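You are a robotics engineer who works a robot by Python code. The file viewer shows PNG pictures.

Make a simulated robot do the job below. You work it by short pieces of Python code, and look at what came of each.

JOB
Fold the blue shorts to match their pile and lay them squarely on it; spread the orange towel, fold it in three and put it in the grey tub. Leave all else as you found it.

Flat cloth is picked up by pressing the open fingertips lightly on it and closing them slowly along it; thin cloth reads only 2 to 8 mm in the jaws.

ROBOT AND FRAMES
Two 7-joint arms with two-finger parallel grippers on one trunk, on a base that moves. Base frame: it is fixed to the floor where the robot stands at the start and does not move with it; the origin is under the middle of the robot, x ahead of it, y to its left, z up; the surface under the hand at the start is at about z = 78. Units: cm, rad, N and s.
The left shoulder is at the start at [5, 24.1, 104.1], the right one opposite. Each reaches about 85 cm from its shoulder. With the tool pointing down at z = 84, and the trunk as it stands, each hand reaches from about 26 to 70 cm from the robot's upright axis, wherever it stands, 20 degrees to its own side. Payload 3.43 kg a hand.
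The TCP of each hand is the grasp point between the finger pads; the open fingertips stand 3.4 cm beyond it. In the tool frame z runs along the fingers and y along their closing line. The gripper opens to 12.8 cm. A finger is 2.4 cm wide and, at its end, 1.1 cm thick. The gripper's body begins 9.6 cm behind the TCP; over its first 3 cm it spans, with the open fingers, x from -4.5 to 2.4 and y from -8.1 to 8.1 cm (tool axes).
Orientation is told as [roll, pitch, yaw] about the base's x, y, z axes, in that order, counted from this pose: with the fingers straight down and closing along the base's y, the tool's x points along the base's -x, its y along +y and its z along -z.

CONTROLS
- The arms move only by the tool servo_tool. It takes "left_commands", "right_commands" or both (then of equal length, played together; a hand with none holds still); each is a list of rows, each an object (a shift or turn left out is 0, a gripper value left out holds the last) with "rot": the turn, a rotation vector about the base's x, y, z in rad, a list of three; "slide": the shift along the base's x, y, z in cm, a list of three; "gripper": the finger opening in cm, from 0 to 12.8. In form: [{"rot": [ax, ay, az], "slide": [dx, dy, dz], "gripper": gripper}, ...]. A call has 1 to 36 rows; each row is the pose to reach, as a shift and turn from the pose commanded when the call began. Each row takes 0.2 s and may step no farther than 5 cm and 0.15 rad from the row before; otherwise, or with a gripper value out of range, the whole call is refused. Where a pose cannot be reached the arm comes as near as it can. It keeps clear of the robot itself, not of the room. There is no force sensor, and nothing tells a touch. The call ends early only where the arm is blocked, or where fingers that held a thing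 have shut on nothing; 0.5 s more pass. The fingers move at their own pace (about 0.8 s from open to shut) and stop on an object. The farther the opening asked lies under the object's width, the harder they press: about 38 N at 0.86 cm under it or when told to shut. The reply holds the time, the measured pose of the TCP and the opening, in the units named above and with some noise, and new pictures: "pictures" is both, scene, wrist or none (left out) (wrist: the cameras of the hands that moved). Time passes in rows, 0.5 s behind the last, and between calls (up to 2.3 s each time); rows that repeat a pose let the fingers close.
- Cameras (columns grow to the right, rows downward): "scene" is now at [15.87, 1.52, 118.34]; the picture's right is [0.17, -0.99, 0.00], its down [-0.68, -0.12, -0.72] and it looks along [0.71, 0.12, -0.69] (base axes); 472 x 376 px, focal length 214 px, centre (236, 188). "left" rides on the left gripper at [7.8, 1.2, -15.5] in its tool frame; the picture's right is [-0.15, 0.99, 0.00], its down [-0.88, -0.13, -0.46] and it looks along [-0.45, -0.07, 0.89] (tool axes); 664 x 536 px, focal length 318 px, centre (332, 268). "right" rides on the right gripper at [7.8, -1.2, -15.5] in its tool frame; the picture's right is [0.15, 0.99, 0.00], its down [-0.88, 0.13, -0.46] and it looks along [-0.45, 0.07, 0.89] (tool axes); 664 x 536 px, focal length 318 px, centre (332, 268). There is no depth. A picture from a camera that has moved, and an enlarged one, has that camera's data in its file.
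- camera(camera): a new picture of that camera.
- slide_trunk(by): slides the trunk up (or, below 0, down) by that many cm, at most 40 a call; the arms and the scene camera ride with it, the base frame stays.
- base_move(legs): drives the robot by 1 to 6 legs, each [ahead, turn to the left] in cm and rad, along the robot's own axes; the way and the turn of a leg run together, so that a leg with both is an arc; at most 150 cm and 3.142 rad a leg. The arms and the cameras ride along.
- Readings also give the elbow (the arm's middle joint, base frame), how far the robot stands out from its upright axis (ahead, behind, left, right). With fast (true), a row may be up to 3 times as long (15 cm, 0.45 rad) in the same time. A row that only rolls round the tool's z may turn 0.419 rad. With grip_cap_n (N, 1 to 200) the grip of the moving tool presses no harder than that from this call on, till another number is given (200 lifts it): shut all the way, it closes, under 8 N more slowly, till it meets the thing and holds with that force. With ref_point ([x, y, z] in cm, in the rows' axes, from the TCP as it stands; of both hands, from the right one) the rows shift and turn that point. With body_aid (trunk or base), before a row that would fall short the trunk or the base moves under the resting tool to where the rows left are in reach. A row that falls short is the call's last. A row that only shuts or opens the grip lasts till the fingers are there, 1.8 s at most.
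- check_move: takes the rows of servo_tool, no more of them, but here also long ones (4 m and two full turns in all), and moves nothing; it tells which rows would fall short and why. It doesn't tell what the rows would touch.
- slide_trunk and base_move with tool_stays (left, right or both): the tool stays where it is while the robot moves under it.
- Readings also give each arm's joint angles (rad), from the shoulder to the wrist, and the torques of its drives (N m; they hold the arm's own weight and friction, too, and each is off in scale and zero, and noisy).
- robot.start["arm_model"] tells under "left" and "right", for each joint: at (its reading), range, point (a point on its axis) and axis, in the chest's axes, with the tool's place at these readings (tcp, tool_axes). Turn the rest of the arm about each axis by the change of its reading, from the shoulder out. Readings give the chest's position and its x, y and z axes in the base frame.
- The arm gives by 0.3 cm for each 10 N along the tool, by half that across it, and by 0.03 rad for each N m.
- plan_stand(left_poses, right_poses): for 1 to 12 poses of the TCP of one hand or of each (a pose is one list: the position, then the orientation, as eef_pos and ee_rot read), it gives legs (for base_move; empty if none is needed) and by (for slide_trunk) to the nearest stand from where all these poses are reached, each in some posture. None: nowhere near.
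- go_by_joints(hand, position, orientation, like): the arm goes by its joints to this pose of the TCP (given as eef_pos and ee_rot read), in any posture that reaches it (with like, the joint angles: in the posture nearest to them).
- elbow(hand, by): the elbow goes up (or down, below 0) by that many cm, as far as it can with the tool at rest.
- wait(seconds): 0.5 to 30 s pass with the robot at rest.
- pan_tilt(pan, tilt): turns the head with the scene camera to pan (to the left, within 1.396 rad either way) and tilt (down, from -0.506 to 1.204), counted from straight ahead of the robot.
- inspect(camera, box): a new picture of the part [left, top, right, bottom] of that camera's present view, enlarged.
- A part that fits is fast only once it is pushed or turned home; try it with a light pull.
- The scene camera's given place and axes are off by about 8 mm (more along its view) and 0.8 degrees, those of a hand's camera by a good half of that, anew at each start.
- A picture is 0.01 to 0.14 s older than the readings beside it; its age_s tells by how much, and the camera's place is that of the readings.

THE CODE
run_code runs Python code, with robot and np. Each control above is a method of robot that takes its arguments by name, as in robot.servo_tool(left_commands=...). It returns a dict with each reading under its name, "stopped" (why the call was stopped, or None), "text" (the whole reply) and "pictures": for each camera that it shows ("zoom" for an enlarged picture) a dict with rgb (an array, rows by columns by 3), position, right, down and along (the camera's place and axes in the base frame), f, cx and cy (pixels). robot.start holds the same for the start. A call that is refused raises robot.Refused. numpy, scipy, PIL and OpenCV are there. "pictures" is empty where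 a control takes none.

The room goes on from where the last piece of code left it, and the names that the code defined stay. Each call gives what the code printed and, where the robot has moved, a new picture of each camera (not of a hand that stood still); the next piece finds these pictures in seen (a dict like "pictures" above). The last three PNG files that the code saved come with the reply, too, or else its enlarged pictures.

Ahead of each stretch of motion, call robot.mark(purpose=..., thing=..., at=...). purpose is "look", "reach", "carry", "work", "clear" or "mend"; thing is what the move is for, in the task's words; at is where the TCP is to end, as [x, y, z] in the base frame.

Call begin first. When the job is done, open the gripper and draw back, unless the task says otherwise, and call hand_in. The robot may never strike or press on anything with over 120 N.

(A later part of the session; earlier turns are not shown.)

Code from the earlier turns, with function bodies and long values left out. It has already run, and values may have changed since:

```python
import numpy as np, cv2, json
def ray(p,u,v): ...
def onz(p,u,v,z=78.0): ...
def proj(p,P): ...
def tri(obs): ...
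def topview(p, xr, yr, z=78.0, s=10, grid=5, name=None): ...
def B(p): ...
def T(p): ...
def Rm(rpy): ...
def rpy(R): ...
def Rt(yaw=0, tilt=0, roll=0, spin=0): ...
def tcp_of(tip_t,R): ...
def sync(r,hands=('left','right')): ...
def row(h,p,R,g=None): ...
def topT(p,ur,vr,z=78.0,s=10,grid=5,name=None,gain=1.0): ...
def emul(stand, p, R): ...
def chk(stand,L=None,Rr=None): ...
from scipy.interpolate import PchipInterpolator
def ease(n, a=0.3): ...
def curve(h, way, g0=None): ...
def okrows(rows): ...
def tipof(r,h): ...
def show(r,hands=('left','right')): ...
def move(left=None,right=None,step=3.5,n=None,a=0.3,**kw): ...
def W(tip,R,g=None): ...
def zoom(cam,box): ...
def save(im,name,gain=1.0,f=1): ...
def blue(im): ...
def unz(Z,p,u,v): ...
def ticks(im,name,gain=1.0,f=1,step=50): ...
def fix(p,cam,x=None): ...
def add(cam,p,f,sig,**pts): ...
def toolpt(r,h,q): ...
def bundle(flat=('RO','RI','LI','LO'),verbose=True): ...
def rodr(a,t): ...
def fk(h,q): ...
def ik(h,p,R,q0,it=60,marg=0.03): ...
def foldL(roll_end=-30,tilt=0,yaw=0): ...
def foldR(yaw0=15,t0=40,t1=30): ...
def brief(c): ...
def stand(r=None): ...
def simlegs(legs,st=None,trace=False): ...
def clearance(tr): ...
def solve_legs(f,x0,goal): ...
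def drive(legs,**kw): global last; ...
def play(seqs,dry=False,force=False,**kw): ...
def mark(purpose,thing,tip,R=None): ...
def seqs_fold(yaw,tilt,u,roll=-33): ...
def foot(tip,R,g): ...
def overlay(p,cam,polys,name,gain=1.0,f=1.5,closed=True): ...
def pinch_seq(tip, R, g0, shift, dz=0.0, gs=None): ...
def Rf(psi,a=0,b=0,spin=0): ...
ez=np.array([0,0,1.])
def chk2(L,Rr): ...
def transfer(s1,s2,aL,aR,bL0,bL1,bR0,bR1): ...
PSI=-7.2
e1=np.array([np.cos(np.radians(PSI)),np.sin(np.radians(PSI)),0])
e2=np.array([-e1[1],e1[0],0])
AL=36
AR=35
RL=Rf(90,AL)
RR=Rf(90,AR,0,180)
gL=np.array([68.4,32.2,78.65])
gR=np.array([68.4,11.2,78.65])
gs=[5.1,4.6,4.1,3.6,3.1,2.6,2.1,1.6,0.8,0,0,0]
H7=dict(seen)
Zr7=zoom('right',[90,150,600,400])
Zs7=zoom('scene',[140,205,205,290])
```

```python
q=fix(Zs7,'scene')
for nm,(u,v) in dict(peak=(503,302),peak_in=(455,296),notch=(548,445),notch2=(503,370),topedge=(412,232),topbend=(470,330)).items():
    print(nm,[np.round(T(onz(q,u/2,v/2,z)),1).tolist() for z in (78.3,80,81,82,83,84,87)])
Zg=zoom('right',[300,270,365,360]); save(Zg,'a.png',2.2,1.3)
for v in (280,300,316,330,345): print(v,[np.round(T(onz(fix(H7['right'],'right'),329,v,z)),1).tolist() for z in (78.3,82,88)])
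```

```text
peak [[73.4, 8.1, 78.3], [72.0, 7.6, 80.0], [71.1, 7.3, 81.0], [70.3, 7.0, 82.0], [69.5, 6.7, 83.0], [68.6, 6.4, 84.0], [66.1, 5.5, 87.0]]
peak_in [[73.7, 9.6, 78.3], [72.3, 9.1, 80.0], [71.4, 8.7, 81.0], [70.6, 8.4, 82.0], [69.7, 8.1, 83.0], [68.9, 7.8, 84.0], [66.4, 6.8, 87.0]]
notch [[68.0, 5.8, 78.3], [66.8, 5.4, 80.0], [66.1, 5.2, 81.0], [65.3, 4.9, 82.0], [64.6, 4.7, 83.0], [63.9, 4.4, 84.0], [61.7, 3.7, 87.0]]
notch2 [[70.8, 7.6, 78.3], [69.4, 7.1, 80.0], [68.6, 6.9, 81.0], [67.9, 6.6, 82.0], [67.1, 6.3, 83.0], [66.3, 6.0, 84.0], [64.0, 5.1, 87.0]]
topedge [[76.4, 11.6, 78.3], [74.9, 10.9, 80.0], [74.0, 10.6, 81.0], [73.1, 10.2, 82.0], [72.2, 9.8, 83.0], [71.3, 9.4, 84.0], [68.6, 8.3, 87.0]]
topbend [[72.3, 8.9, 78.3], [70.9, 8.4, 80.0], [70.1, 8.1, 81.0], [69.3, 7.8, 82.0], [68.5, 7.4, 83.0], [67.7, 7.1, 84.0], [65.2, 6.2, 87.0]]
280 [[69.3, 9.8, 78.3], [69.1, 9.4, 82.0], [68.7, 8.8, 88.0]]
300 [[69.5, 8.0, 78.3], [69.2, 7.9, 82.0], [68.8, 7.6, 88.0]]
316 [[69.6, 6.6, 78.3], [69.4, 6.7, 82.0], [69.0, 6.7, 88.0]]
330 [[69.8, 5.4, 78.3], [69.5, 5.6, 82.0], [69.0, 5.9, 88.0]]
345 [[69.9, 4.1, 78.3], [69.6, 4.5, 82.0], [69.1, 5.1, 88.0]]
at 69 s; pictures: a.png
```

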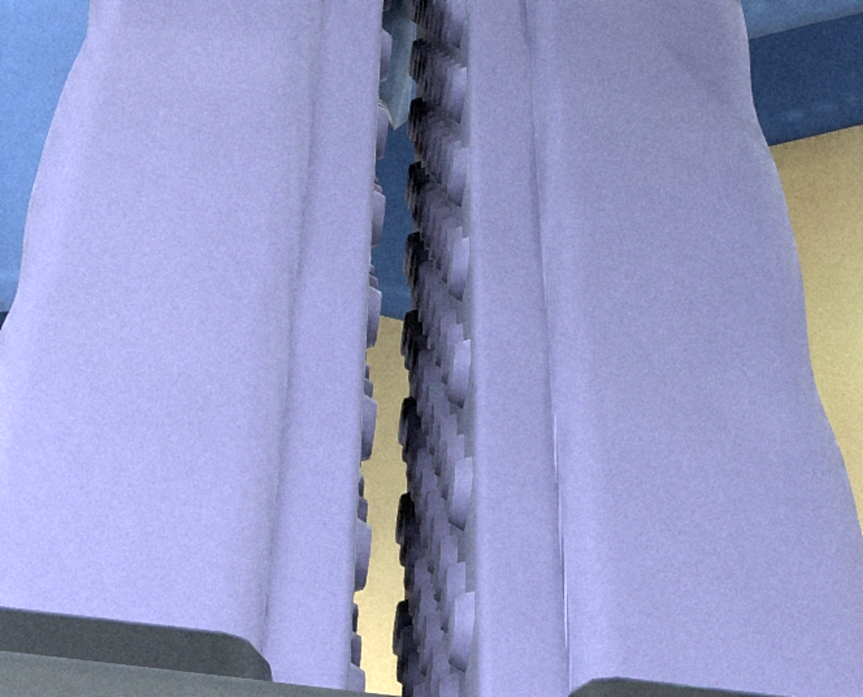

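```python
seq=[([68.6,11.2,86.3],0),([69.0,11.2,85.0],0),([69.3,11.2,84.2],0),([69.4,11.2,83.9],3),([69.4,11.3,83.7],6.4),([69.4,11.4,83.3],6.4),([69.4,11.6,82.4],6.4),([69.4,11.8,81.3],6.4),([69.4,12.0,80.4],6.4),([69.4,12.0,80.0],6.4)]
mark('mend','blue shorts: grip all layers at the outer seam',[69.4,12,80],RR)
r=play({'right':[(tcp_of(t,RR),RR,g) for t,g in seq]},pictures='both')
save(zoom('right',[200,170,470,385]),'a.png',2.0,1.3); save(zoom('scene',[120,200,215,290]),'c.png',2.2,2)
```

```text
right tip(T) [69.43 12.01 79.99] err [ 0.04  0.   -0.02] rerr 0.003 gap 6.43 q [1.555, -0.227, -1.878, 0.866, -0.909, 0.881, -0.878] tau [17.37, 0.19, 6.6, -1.9, 0.37, -0.73, 0.15] elb [ 50. -25. 109.]
t 71.4 chest z 109.98 {}
at 71 s; pictures: scene, right, a.png, c.png
```

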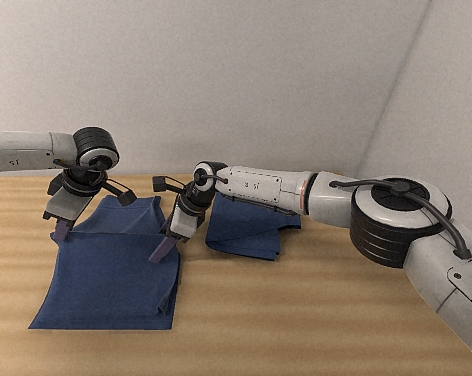

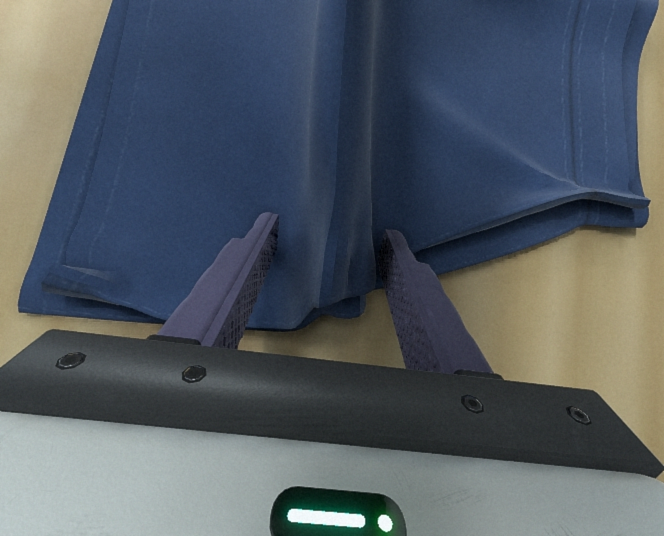

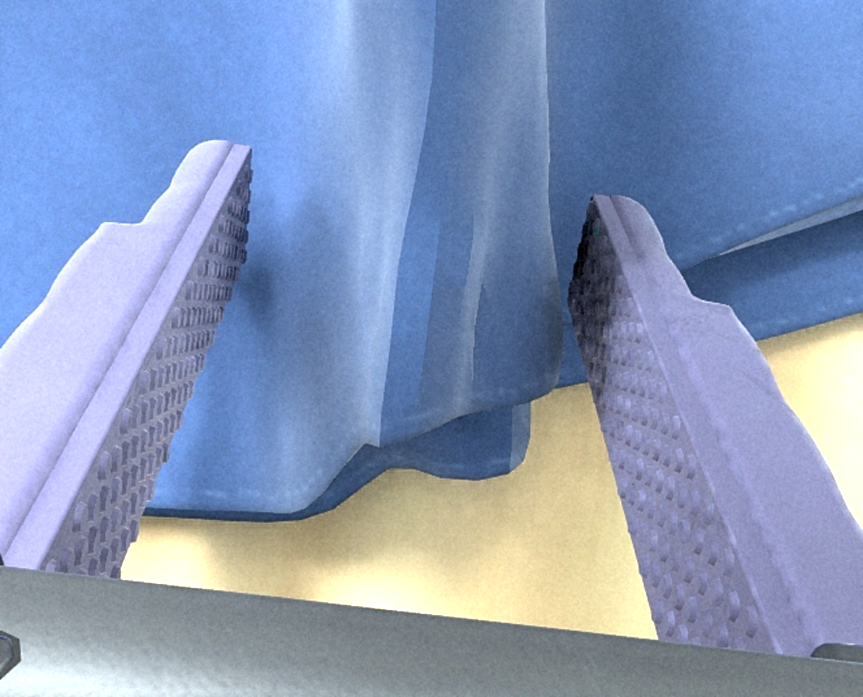

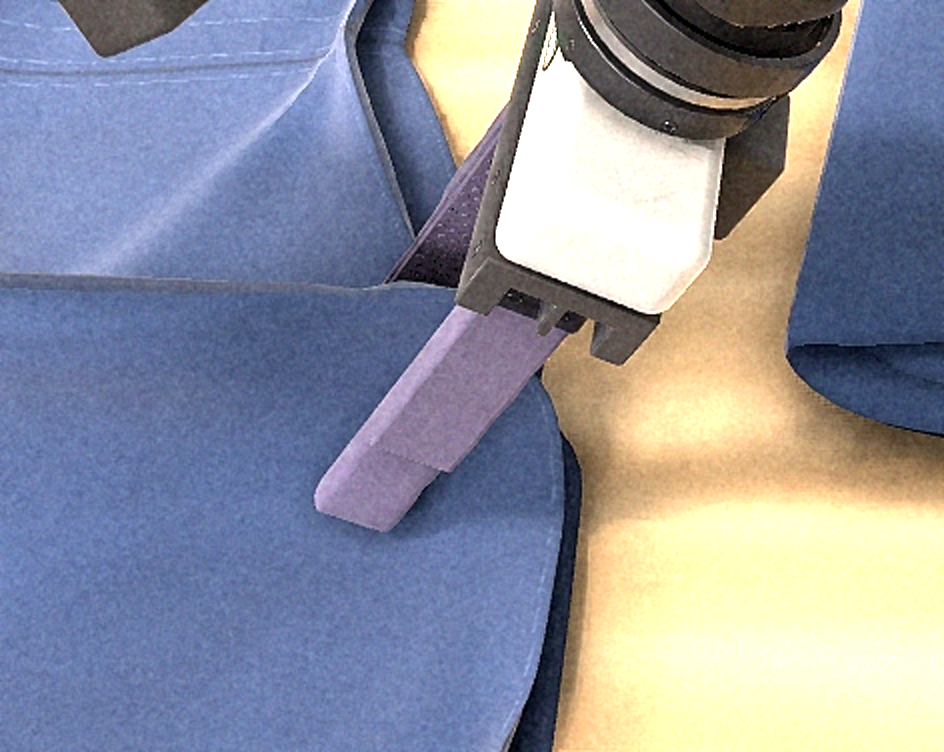

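```python
g2=np.array([69.6,12.0,80.3])
seq=[(tcp_of(g2,RR),RR,g) for g in [5.6,4.8,4.0,3.2,2.4,1.6,0,0,0]]+[(tcp_of(g2+[0,0,d],RR),RR,0) for d in (0.4,1.4,2.8,4.0,4.6)]
mark('mend','blue shorts: grip all layers at the outer seam',g2+[0,0,4.6],RR)
r=play({'right':seq},pictures='both')
save(zoom('right',[200,170,470,385]),'a.png',2.0,1.3); save(zoom('scene',[20,180,220,340]),'c.png',2.0,2)
```

```text
right tip(T) [69.67 11.98 84.86] err [ 0.08 -0.02 -0.05] rerr 0.004 gap 1.1 q [1.656, -0.22, -1.868, 0.885, -0.846, 0.934, -0.853] tau [18.13, 0.97, 7.14, -2.27, 0.48, -0.71, 0.09] elb [ 50. -26. 112.]
t 80.8 chest z 110.07 {}
at 81 s; pictures: scene, right, a.png, c.png
```

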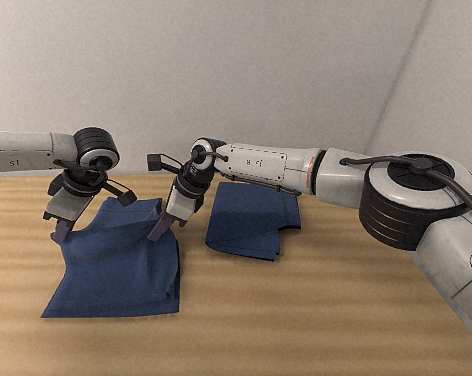

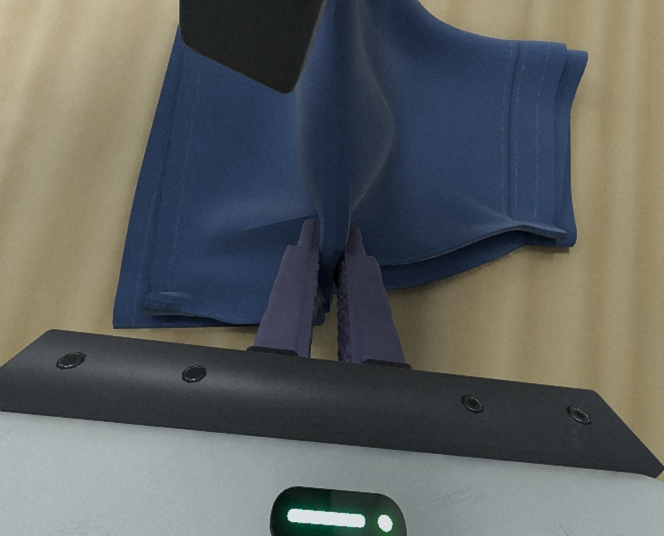

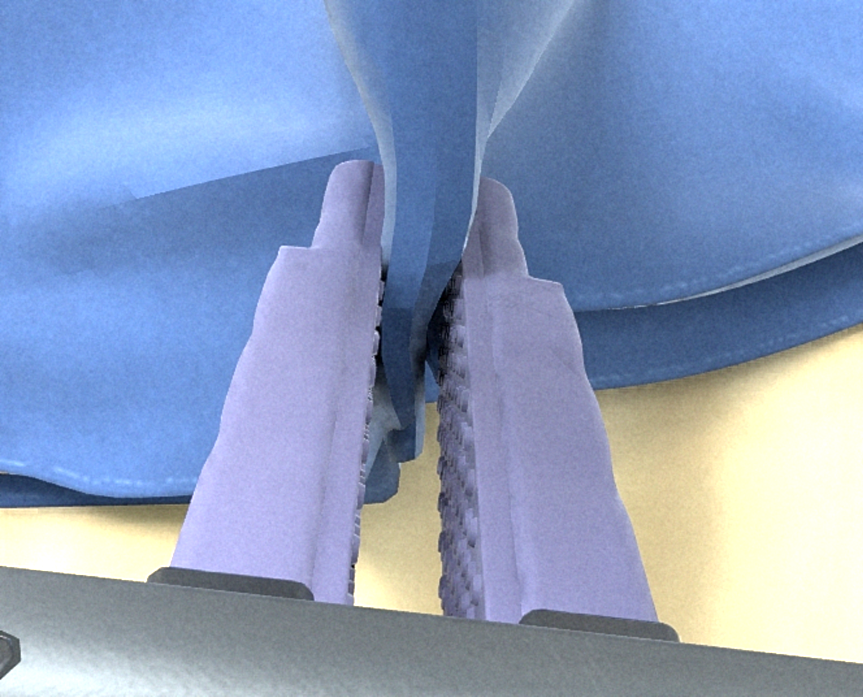

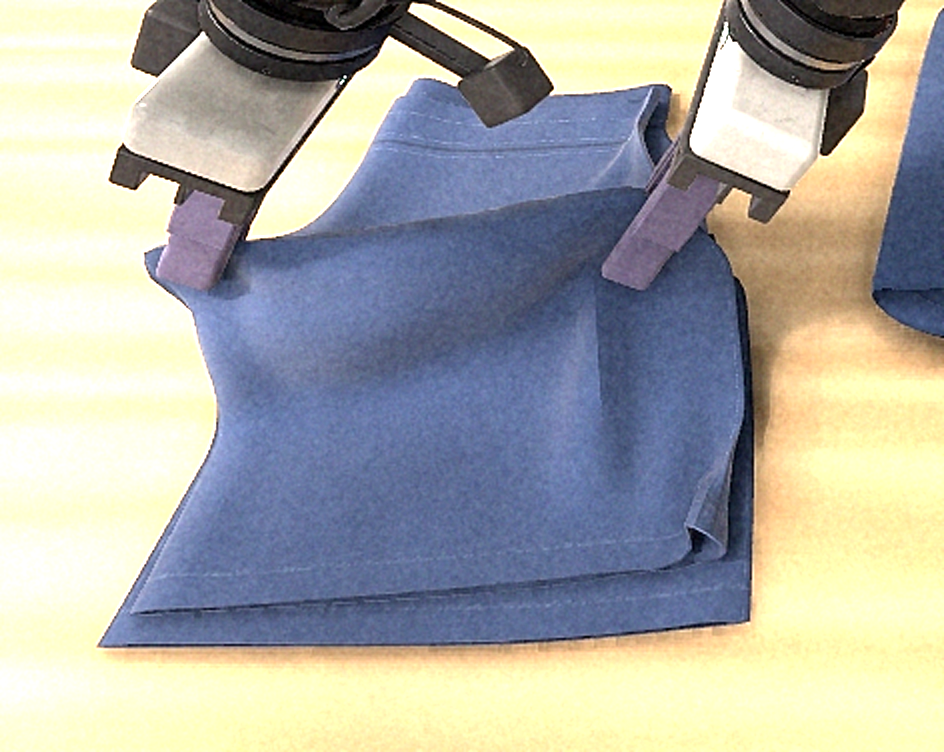

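```python
zc=fix(zoom('scene',[20,180,220,340]),'scene')
def onu(p,u,v,uu):
    o,d=ray(p,u,v); o,d=T(o),T(d); return o+d*(uu-o[0])/d[0]
print('ridge R',np.round(onu(zc,320,94,69.6),1),'ridge L',np.round(onu(zc,125,120,68.5),1))
FLp=np.array([97.5,-4.0,0]); FRp=np.array([94.7,-30.3,0])
SEP=20.7; DZ=4.4
def pair(PL,psi,bL,bR,dz=None,sep=None):
    E=np.array([np.cos(np.radians(psi)),np.sin(np.radians(psi)),0]); PL=np.array(PL,float)
    return (PL,Rf(psi,AL,bL)),(PL-(sep or SEP)*E-(DZ if dz is None else dz)*ez,Rf(psi,AR,bR,180))
def pairseq(keys,n,a=0.25):
    # keys: rows of [u,v,z,psi,bL,bR,dz,sep]
    K=np.array(keys,float); d=np.maximum(np.linalg.norm(np.diff(K[:,:3],axis=0),axis=1),np.abs(np.diff(K[:,3]))*0.55); s=np.concatenate([[0],np.cumsum(d)]); s/=s[-1]
    f=PchipInterpolator(s,K); L=[];Rr=[]
    for t in ease(n,a):
        k=f(t); l,r_=pair(k[:3],k[3],k[4],k[5],k[6],k[7]); L.append((tcp_of(*l),l[1],None)); Rr.append((tcp_of(*r_),r_[1],None))
    return {'left':L,'right':Rr}
start=FRp-2.7*e1-0.8*e2+107.6*ez; print(start)
keys=[[68.4,32.2,87.15,93.4,0,0,2.25,20.25],[68.6,32,96,91,-3,0,4.0,20.7],[69.5,29,106,84,-12,-3,DZ,SEP],[75,16,109,58,-25,-6,DZ,SEP],[84,-6,109,24,-38,-9,DZ,SEP],list(start)+[PSI,-46,-12,DZ,SEP]]
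sq=pairseq(keys,32,0.22)
print(okrows([row('left',p,R) for p,R,g in sq['left']]),okrows([row('right',p,R) for p,R,g in sq['right']]))
c=play(sq,dry=True)
```

```text
ridge R [69.6 10.3 89.9] ridge L [68.5 29.1 88.1]
[ 91.92102372 -30.75529203 107.6       ]
True True
CHECK: left hand would fall short: row 32 (row 32: the arm is stretched; short by 0.4 cm and 0.0 rad; the last pose is in reach with the trunk moved by 5.0 cm; with body_aid the robot looks for a place from which the rows are in reach)
at 81 s; pictures: scene, 279_zoom.png
```

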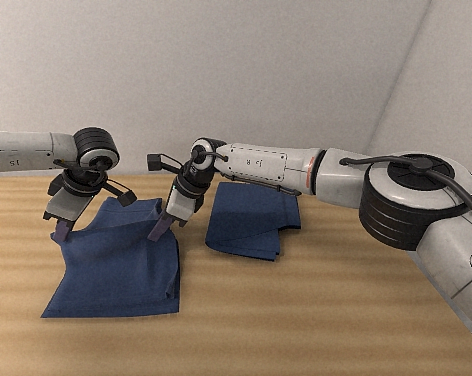

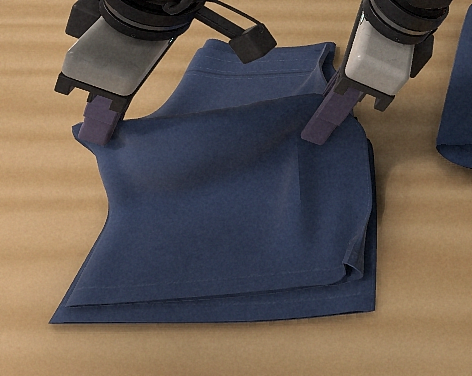

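```python
DZ=4.1
keys=[[68.4,32.2,87.15,93.4,0,0,2.25,20.25],[68.6,32,96,91,-3,0,3.8,20.6],[69.5,29,106,84,-14,-3,DZ,SEP],[75,16,109,58,-28,-6,DZ,SEP],[84,-6,109,24,-42,-9,DZ,SEP],list(start)+[PSI,-54,-12,DZ,SEP]]
sq=pairseq(keys,34,0.25)
mark('carry','blue shorts',[94.8,-6.3,82],Rf(PSI,AL,-35))
r=play(sq,pictures='both')
```

```text
left tip(T) [ 91.96 -30.78 107.52] err [ 0.03 -0.03 -0.08] rerr 0.002 gap 0.74 q [1.717, -0.115, -1.431, 0.49, -1.351, 0.705, -2.264] tau [24.02, 1.35, 3.33, 0.65, 0.18, -1.92, -0.02] elb [ 56.   8. 115.]
right tip(T) [ 71.46 -28.2  103.47] err [ 0.07 -0.05 -0.03] rerr 0.004 gap 0.85 q [2.475, 0.398, -2.203, 1.805, -1.459, 1.155, 1.15] tau [14.21, 0.88, 5.97, -6.65, -0.28, -0.06, 0.16] elb [ 36. -43. 132.]
t 88.1 chest z 110.09 {}
at 88 s; pictures: scene, right, left
```

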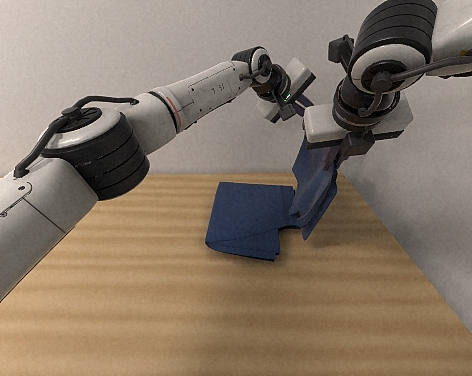

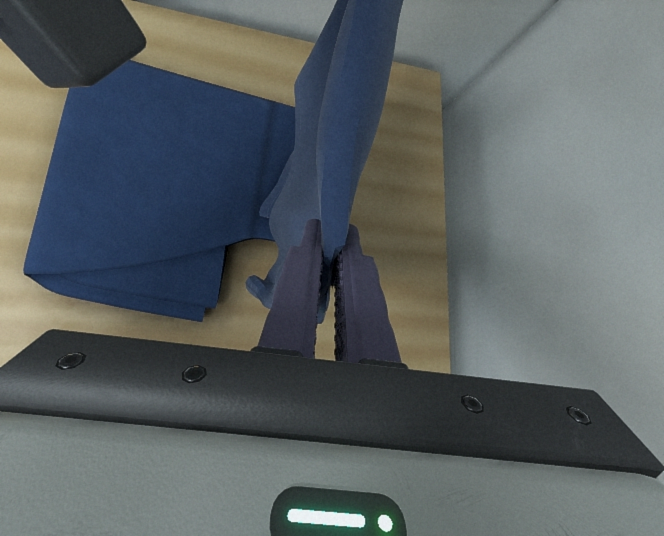

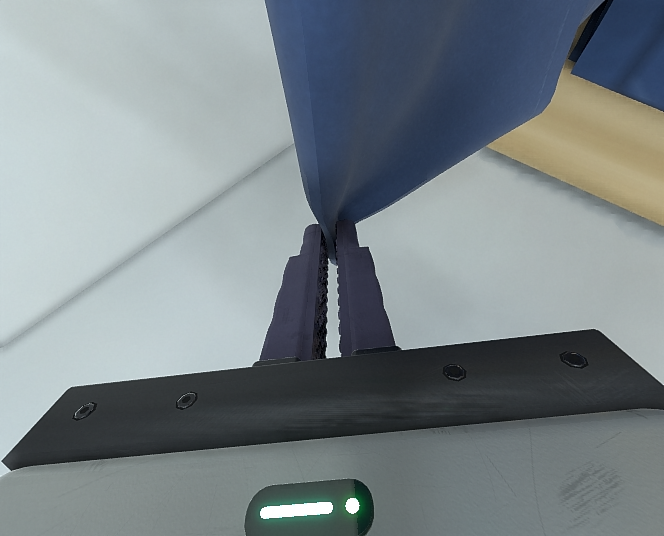

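```python
H8=dict(seen)
Zh=zoom('scene',[255,130,365,250]); save(Zh,'a.png',2.0,2)
Zh2=zoom('right',[220,60,420,330]); save(Zh2,'b.png',2.0,1.4)
Zh3=zoom('left',[480,0,664,150]); save(Zh3,'c.png',1.6,1.3)
```

```text
at 92 s; pictures: a.png, b.png, c.png
```

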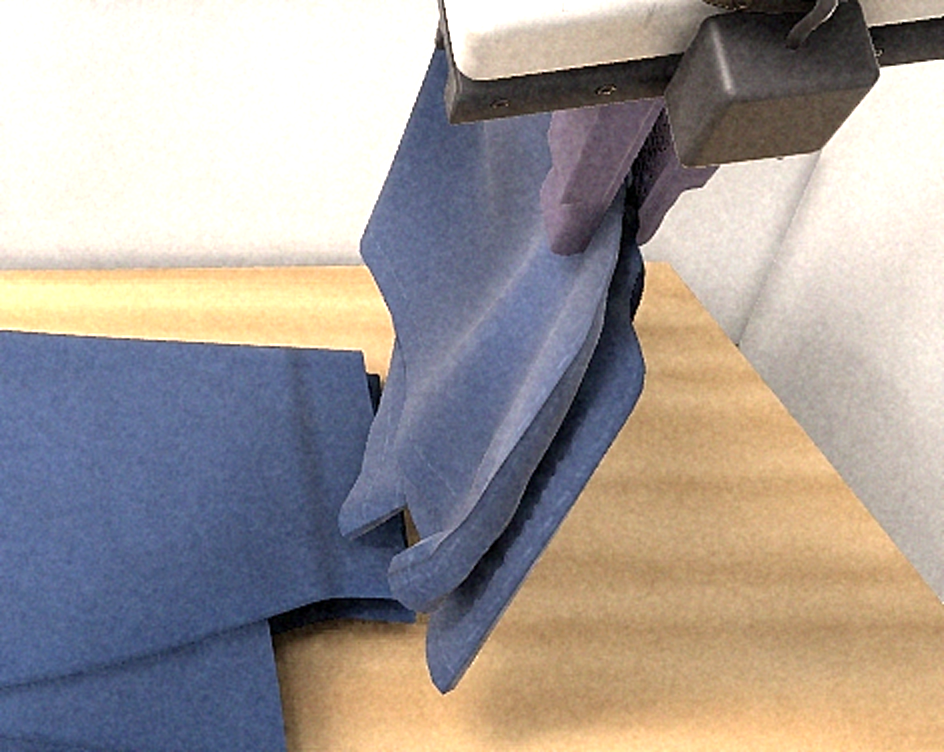

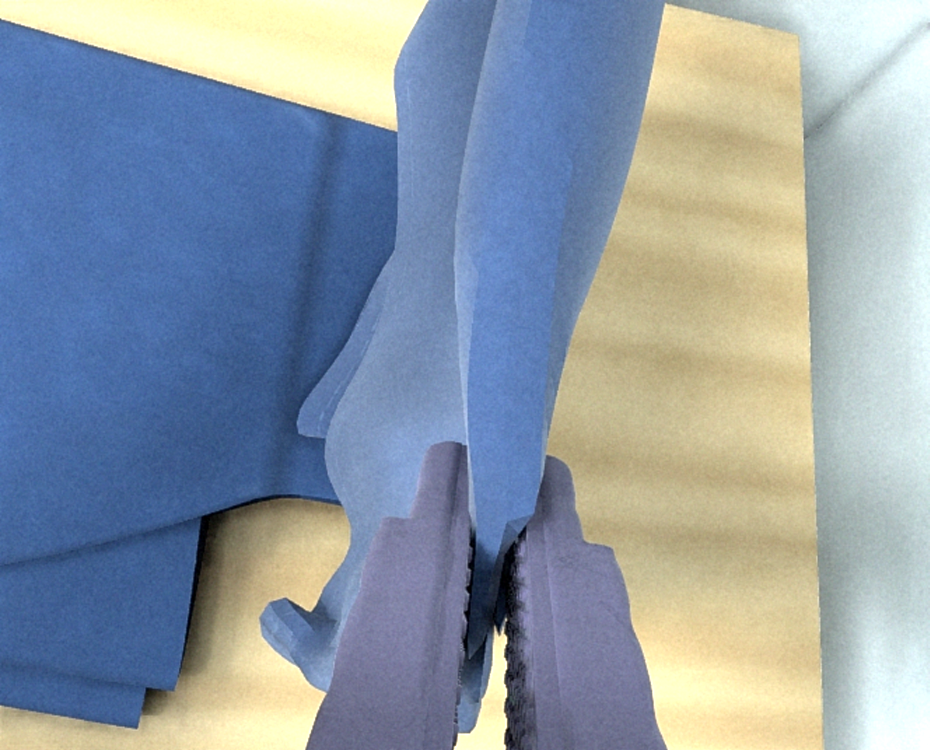

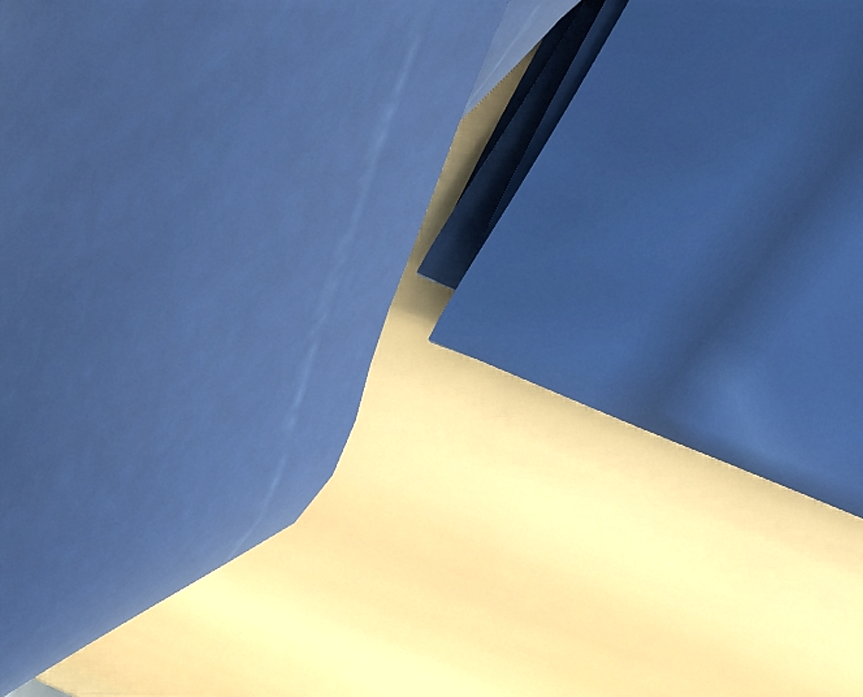

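```python
a,b,c=fix(Zh,'scene'),fix(Zh2,'right'),fix(Zh3,'left')
for nm,obs in dict(waist_near=[(a,343/2,538/2),(b,298/1.4,432/1.4)],hem_top_outer=[(a,390/2,575/2),(b,262/1.4,622/1.4)],hem_inner=[(a,361/2,247/2),(b,395/1.4,68/1.4),(c,293/1.3,524/1.3)]).items():
    X,e=tri(obs); X=T(X); print(nm,np.round(X,1),'pile coords (from far edge, from left edge)',np.round([(X-FLp)@e1,(X-FLp)@e2],1),e)
for z in (86,88,90): print('low hem outer',np.round(T(onz(a,445/2,692/2,z)),1))
for nm,P in dict(F=[70.6,-.4,0],D=[75.8,-27.8,0],A=[66.9,-19.9,0],FR=FRp).items(): print(nm,np.round([(np.array(P)-FLp)@e1,(np.array(P)-FLp)@e2],1))
```

```text
waist_near [ 78.9 -25.1  80.9] pile coords (from far edge, from left edge) [-15.8 -23.3] [array([0.3, 0.1]), array([-0.5, -0.3])]
hem_top_outer [ 69.7 -23.5  87.9] pile coords (from far edge, from left edge) [-25.1 -22.9] [array([1.4, 0.4]), array([-1.9, -0.9])]
hem_inner [ 92.7 -28.3  88.7] pile coords (from far edge, from left edge) [ -1.7 -24.7] [array([ 1.1, -0.4]), array([ 2.4, -6.5]), array([ 22.3, -15. ])]
low hem outer [ 65.5 -24.7  86. ]
low hem outer [ 63.9 -23.8  88. ]
low hem outer [ 62.3 -22.9  90. ]
F [-27.1   0.2]
D [-18.5 -26.3]
A [-28.4 -19.6]
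FR [  0.5 -26.4]
at 92 s; pictures: none, as the robot has not moved
```

```python
for dzz,bL,sh in [(2.5,-60,0),(2.5,-65,0),(2.5,-62,0.5)]:
    k=[list(start)+[PSI,-54,-12,DZ,SEP],list(start+dzz*ez+sh*e2)+[PSI,bL,-12,DZ,SEP]]
    sq=pairseq(k,4,0.3); print(dzz,bL,sh,end=' '); c=play(sq,dry=True)
    if brief(c)=='OK': break
if brief(c)=='OK':
    mark('carry','blue shorts',start+dzz*ez+sh*e2,Rf(PSI,AL,bL))
    r=play(sq,pictures='both'); cur=k[-1]
    Zh=zoom('scene',[255,130,365,250]); save(Zh,'a.png',2.0,2)
    Zh2=zoom('right',[220,60,420,330]); save(Zh2,'b.png',2.0,1.4)
```

```text
2.5 -60 0 CHECK: OK
left tip(T) [ 91.92 -30.74 110.03] err [-0.01  0.01 -0.07] rerr 0.006 gap 0.72 q [1.716, -0.068, -1.395, 0.555, -1.328, 0.661, -2.231] tau [23.78, 1.3, 4.18, 0.88, 0.32, -1.99, 0.0] elb [ 56.   9. 115.]
right tip(T) [ 71.45 -28.17 105.94] err [ 0.06 -0.02 -0.06] rerr 0.005 gap 0.85 q [2.498, 0.401, -2.171, 1.761, -1.414, 1.199, 1.093] tau [14.08, -0.06, 6.3, -5.81, -0.29, -0.21, 0.18] elb [ 36. -43. 133.]
t 95.9 chest z 110.09 {}
at 97 s; pictures: scene, right, left, a.png, b.png
```

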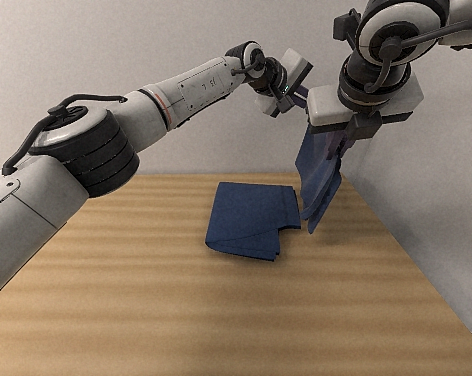

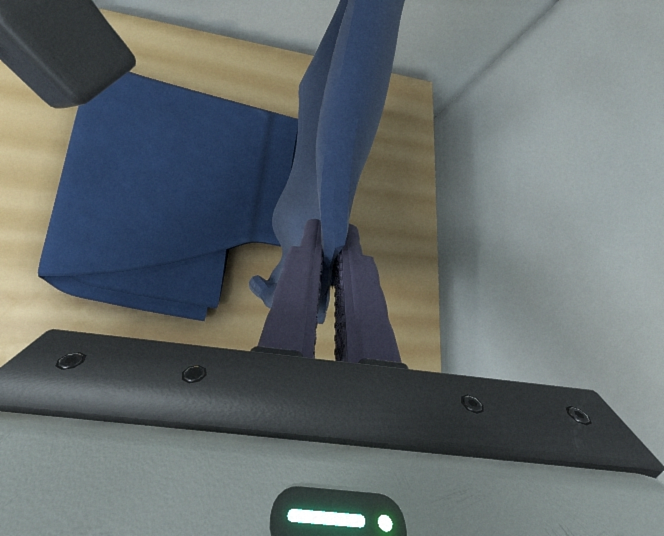

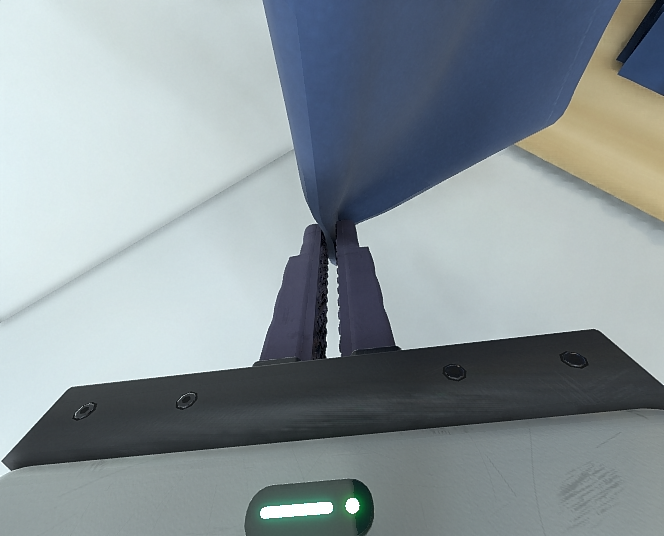

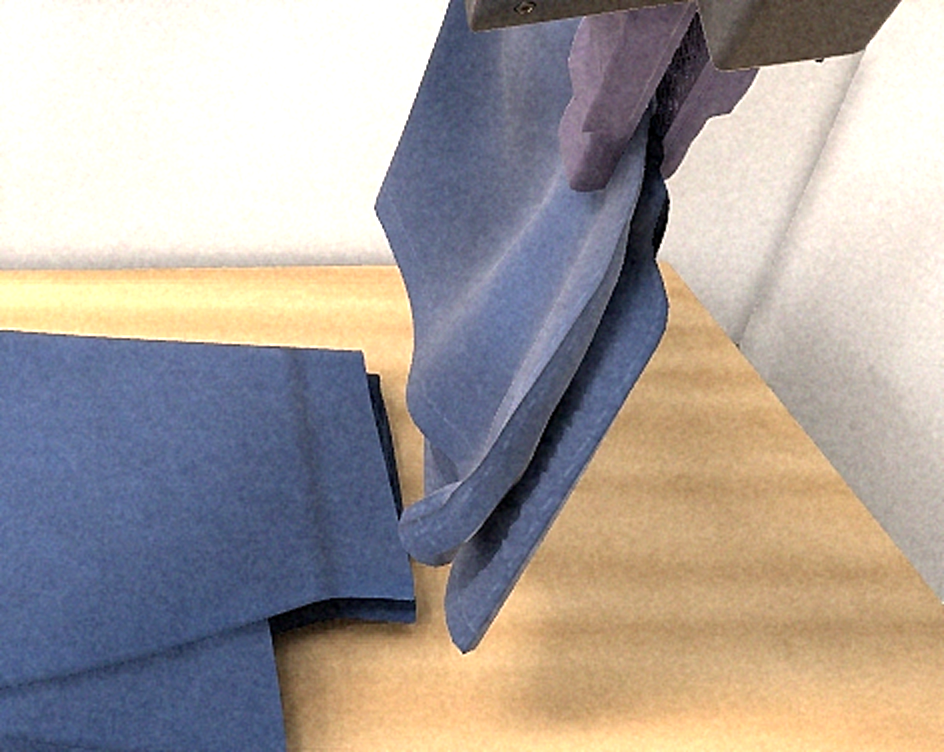

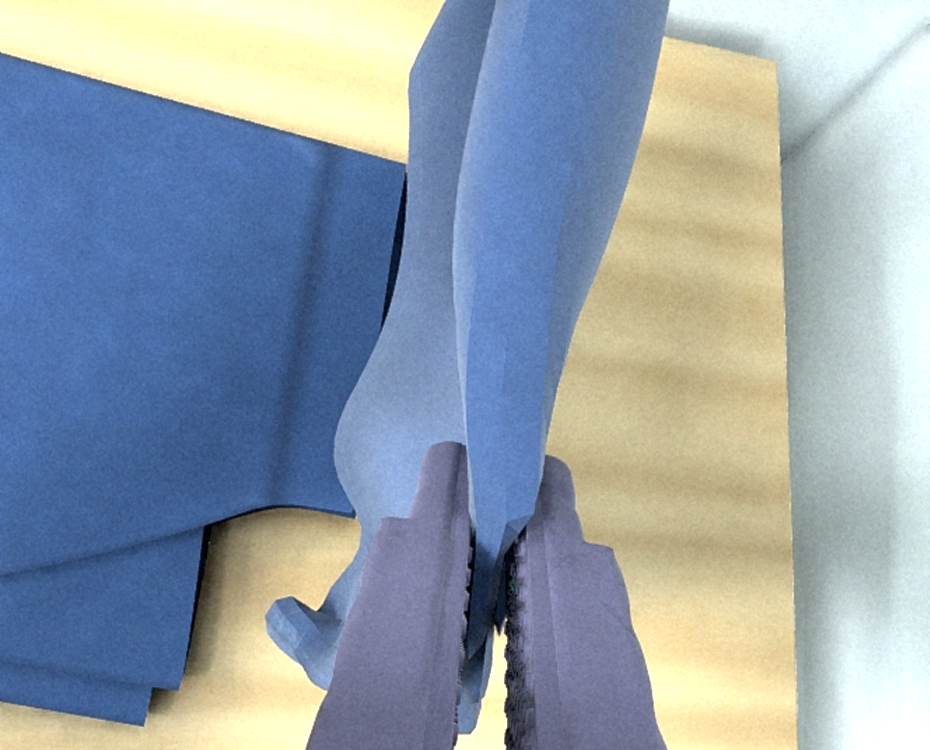

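```python
def PLp(a,b,z): return list(FLp+a*e1+b*e2+z*ez)
a0=(np.array(cur[:3])-FLp)@e1; b0=(np.array(cur[:3])-FLp)@e2; print(a0,b0)
for bR in (-16,-12,-8,-4,0):
    keys=[cur,PLp(-2.5,-26.6,105,)+[PSI,-54,-12,3.4,20.85],PLp(-2.6,-18,95.8)+[PSI,-48,-12,3.3,20.85],PLp(-2.7,-10,87.6)+[PSI,-44,(bR-12)/2,3.3,20.85],PLp(-2.7,-5.6,85.4)+[PSI,-42,bR,3.2,20.85]]
    sq=pairseq(keys,20,0.25); print(bR,end=' '); c=play(sq,dry=True)
    if brief(c)=='OK': break
if brief(c)=='OK':
    mark('carry','blue shorts',keys[-1][:3],Rf(PSI,AL,-42))
    r=play(sq,pictures='both'); cur=keys[-1]
    Zh=zoom('scene',[185,170,325,280]); save(Zh,'a.png',2.0,2)
```

```text
-2.181657120939341 -27.243549698550822
-16 CHECK: OK
left tip(T) [94.19 -9.2  85.43] err [0.06 0.02 0.03] rerr 0.004 gap 0.7 q [1.407, 0.463, -1.555, 1.025, -1.44, 0.534, -2.429] tau [21.37, 0.3, 6.15, 0.79, 0.17, -1.1, -0.09] elb [ 57.  26. 105.]
right tip(T) [73.63 -7.15 82.98] err [ 0.17 -0.45  0.72] rerr 0.033 gap 0.97 q [1.784, -0.265, -2.028, 1.311, -1.885, 1.396, 1.538] tau [6.51, -2.09, 7.29, 1.12, 1.17, -3.68, 0.46] elb [ 49. -24. 115.]
t 103.5 chest z 110.1 {}
at 104 s; pictures: scene, right, left, a.png
```

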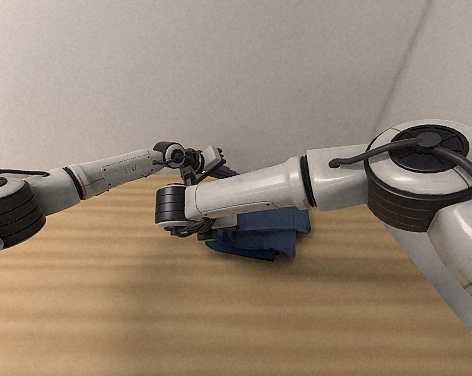

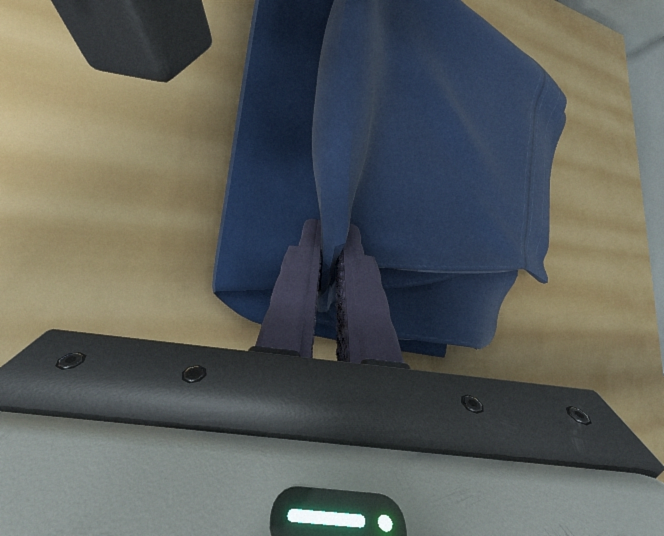

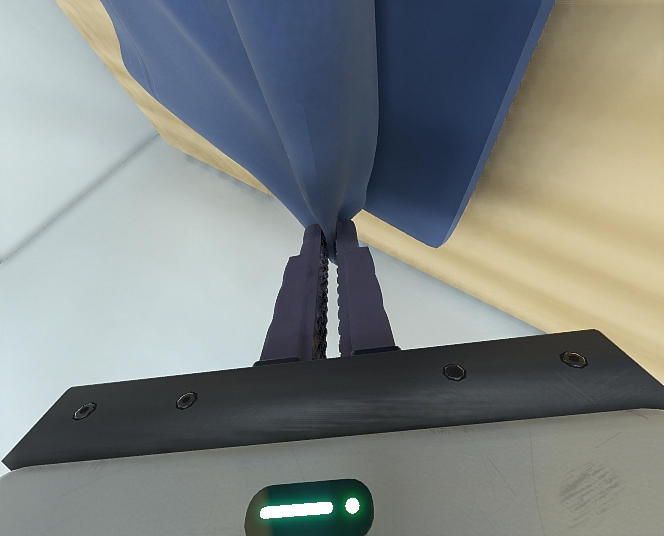

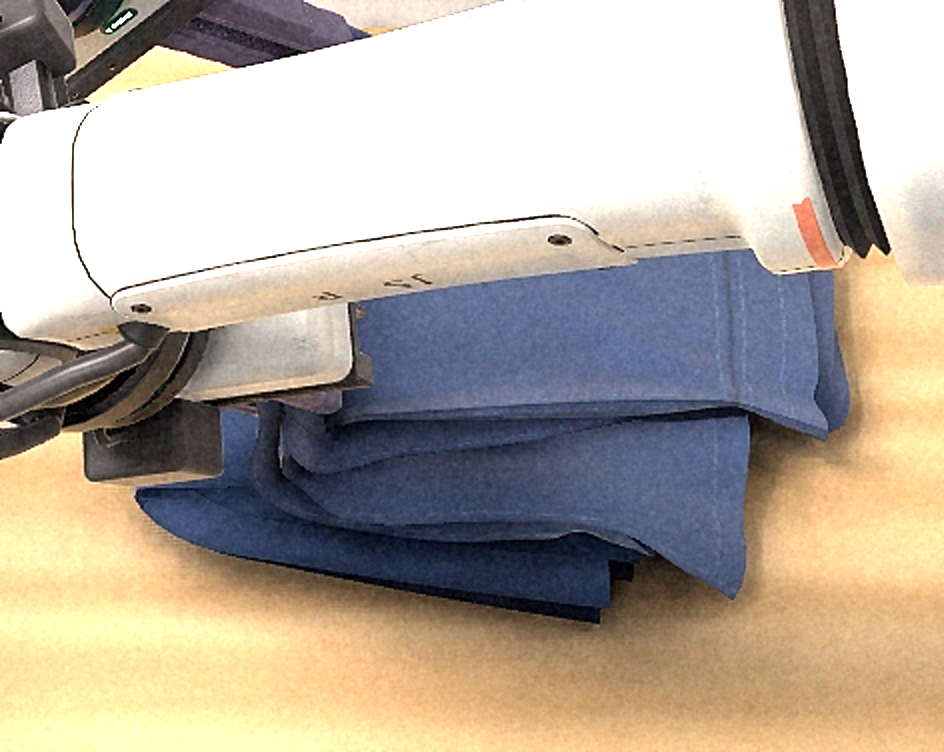

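```python
H9=dict(seen)
PILE=np.array([B(p) for p in [[97.5,-4.0,80.5],[94.7,-30.3,80.3],[75.8,-27.8,79.9],[75.6,-23.6,80],[74.0,-20.6,80],[66.9,-19.9,79.7],[68.3,-3,79.7],[70.6,-0.4,80.2]]])
Zr9=zoom('right',[200,0,600,370])
overlay(Zr9,'right',[PILE],'a.png',1.9,1.5); overlay(Zh,'scene',[PILE],'b.png',2.0,2); overlay(H9['left'],'left',[PILE],'c.png',1.2,1.3)
def pc(X): X=np.array(X); return np.round([(X-FLp)@e1,(X-FLp)@e2,X[2]],1)
a=fix(Zh,'scene'); b=fix(H9['right'],'right')
for nm,obs in dict(hem=[(a,735/2,598/2),(b,493,346)],waist=[(a,827/2,437/2),(b,547,282)]).items():
    X,e=tri(obs); print(nm,pc(T(X)),e)
for nm,(u,v) in dict(wfar=(565,100),wmid=(550,190),faredge=(500,30)).items(): print(nm,[pc(T(onz(b,u,v,z))) for z in (80.5,81.5,82.5)])
```

```text
hem [-29.1 -23.3  79.6] [array([ 3.5, -5.1]), array([-4.8,  2.7])]
waist [-22.9 -27.3  81.8] [array([ 1.4, -3.2]), array([-3.,  2.])]
wfar [array([ -2.1, -32.3,  80.5]), array([ -3.3, -30.7,  81.5]), array([ -4.5, -29.1,  82.5])]
wmid [array([-13. , -29.9,  80.5]), array([-13.7, -28.5,  81.5]), array([-14.4, -27. ,  82.5])]
faredge [array([  2. , -22.6,  80.5]), array([  0.5, -21.4,  81.5]), array([ -0.9, -20.3,  82.5])]
at 104 s; pictures: a.png, b.png, c.png
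```

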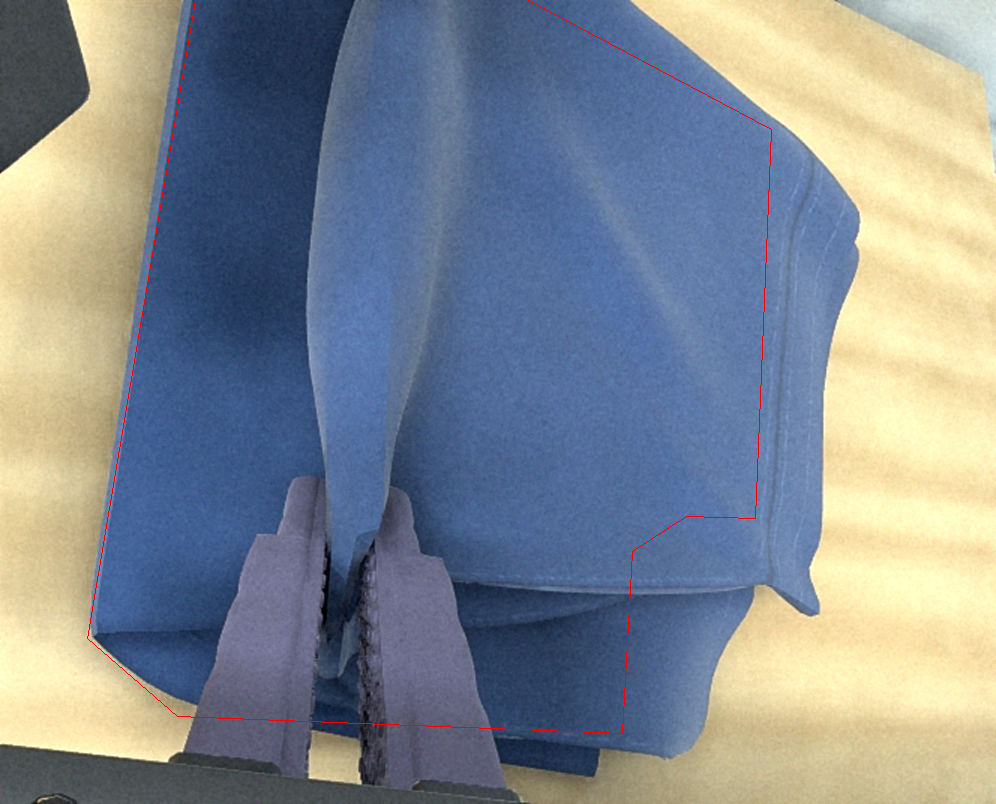

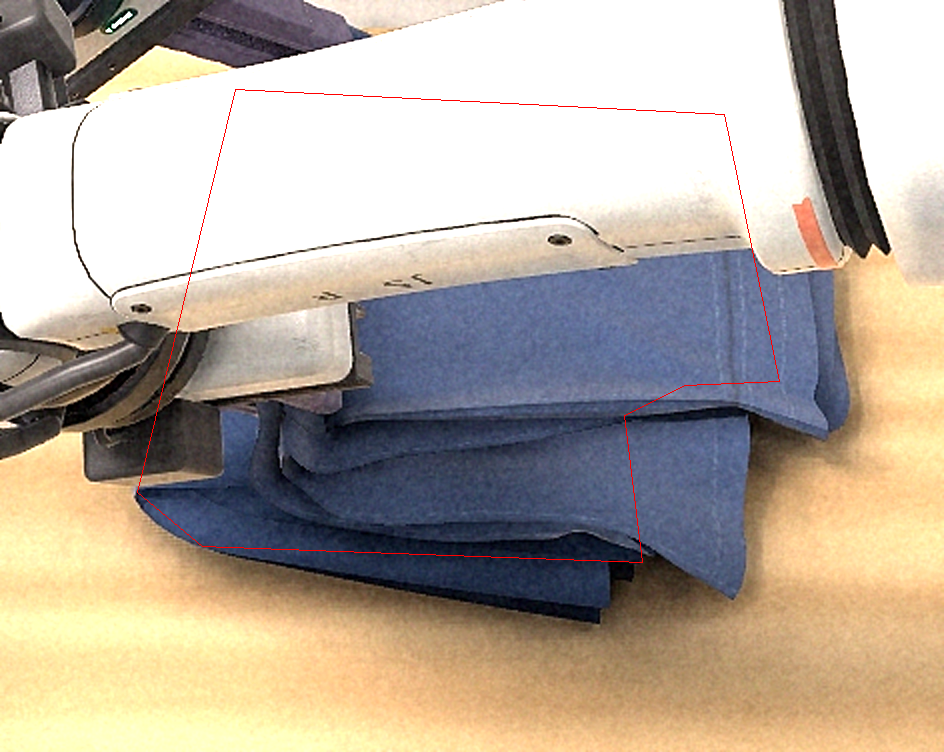

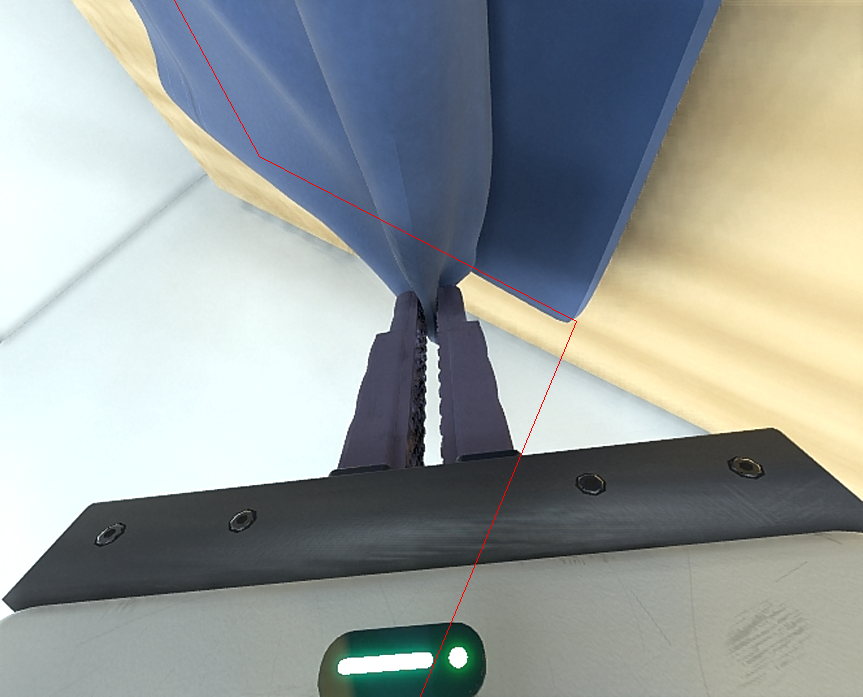

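```python
tL=np.array(cur[:3]); tR=pair(cur[:3],PSI,-42,-16,3.2,20.85)[0][0]*0+pair(cur[:3],PSI,-42,-16,3.2,20.85)[1][0]
print(pc(tL),pc(tR))
for bR in (-12,-9,-6,-3):
    lw=[W(PLp(-2.7,-4.6,85.6),Rf(PSI,AL,-43)),W(PLp(-2.6,-1.9,84.6),Rf(PSI,AL,-47))]
    rw=[W(PLp(-23.5,-5.5,83.4),Rf(PSI,AR,-15,180)),W(PLp(-23.4,-4.0,83.4),Rf(PSI,AR,bR,180))]
    c=move(lw,rw,n=7,dry=True)
    if brief(c)=='OK': break
mark('carry','blue shorts',PLp(-2.6,-1.9,84.6),Rf(PSI,AL,-47))
r=move(lw,rw,n=7,pictures='both'); print(bR)
Zr9=zoom('right',[200,0,600,370]); Zh=zoom('scene',[185,170,325,280])
overlay(Zr9,'right',[PILE],'a.png',1.9,1.5); overlay(Zh,'scene',[PILE],'b.png',2.0,2)
```

```text
[-2.7 -5.6 85.4] [-23.6  -5.6  82.2]
CHECK: OK
left tip(T) [94.77 -5.56 84.52] err [ 0.09 -0.   -0.07] rerr 0.005 gap 0.7 q [1.307, 0.534, -1.417, 0.995, -1.285, 0.557, -2.667] tau [22.23, 1.55, 5.66, 1.39, 0.05, -1.52, -0.03] elb [ 56.  28. 103.]
right tip(T) [73.9  -5.1  83.49] err [ 0.12 -0.04  0.09] rerr 0.007 gap 0.88 q [1.787, -0.248, -1.986, 1.311, -1.88, 1.349, 1.55] tau [13.53, 0.33, 7.17, -1.72, 0.08, -0.81, 0.21] elb [ 49. -25. 116.]
t 105.6 chest z 110.1 {}
-12
at 106 s; pictures: scene, right, left, a.png, b.png
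```

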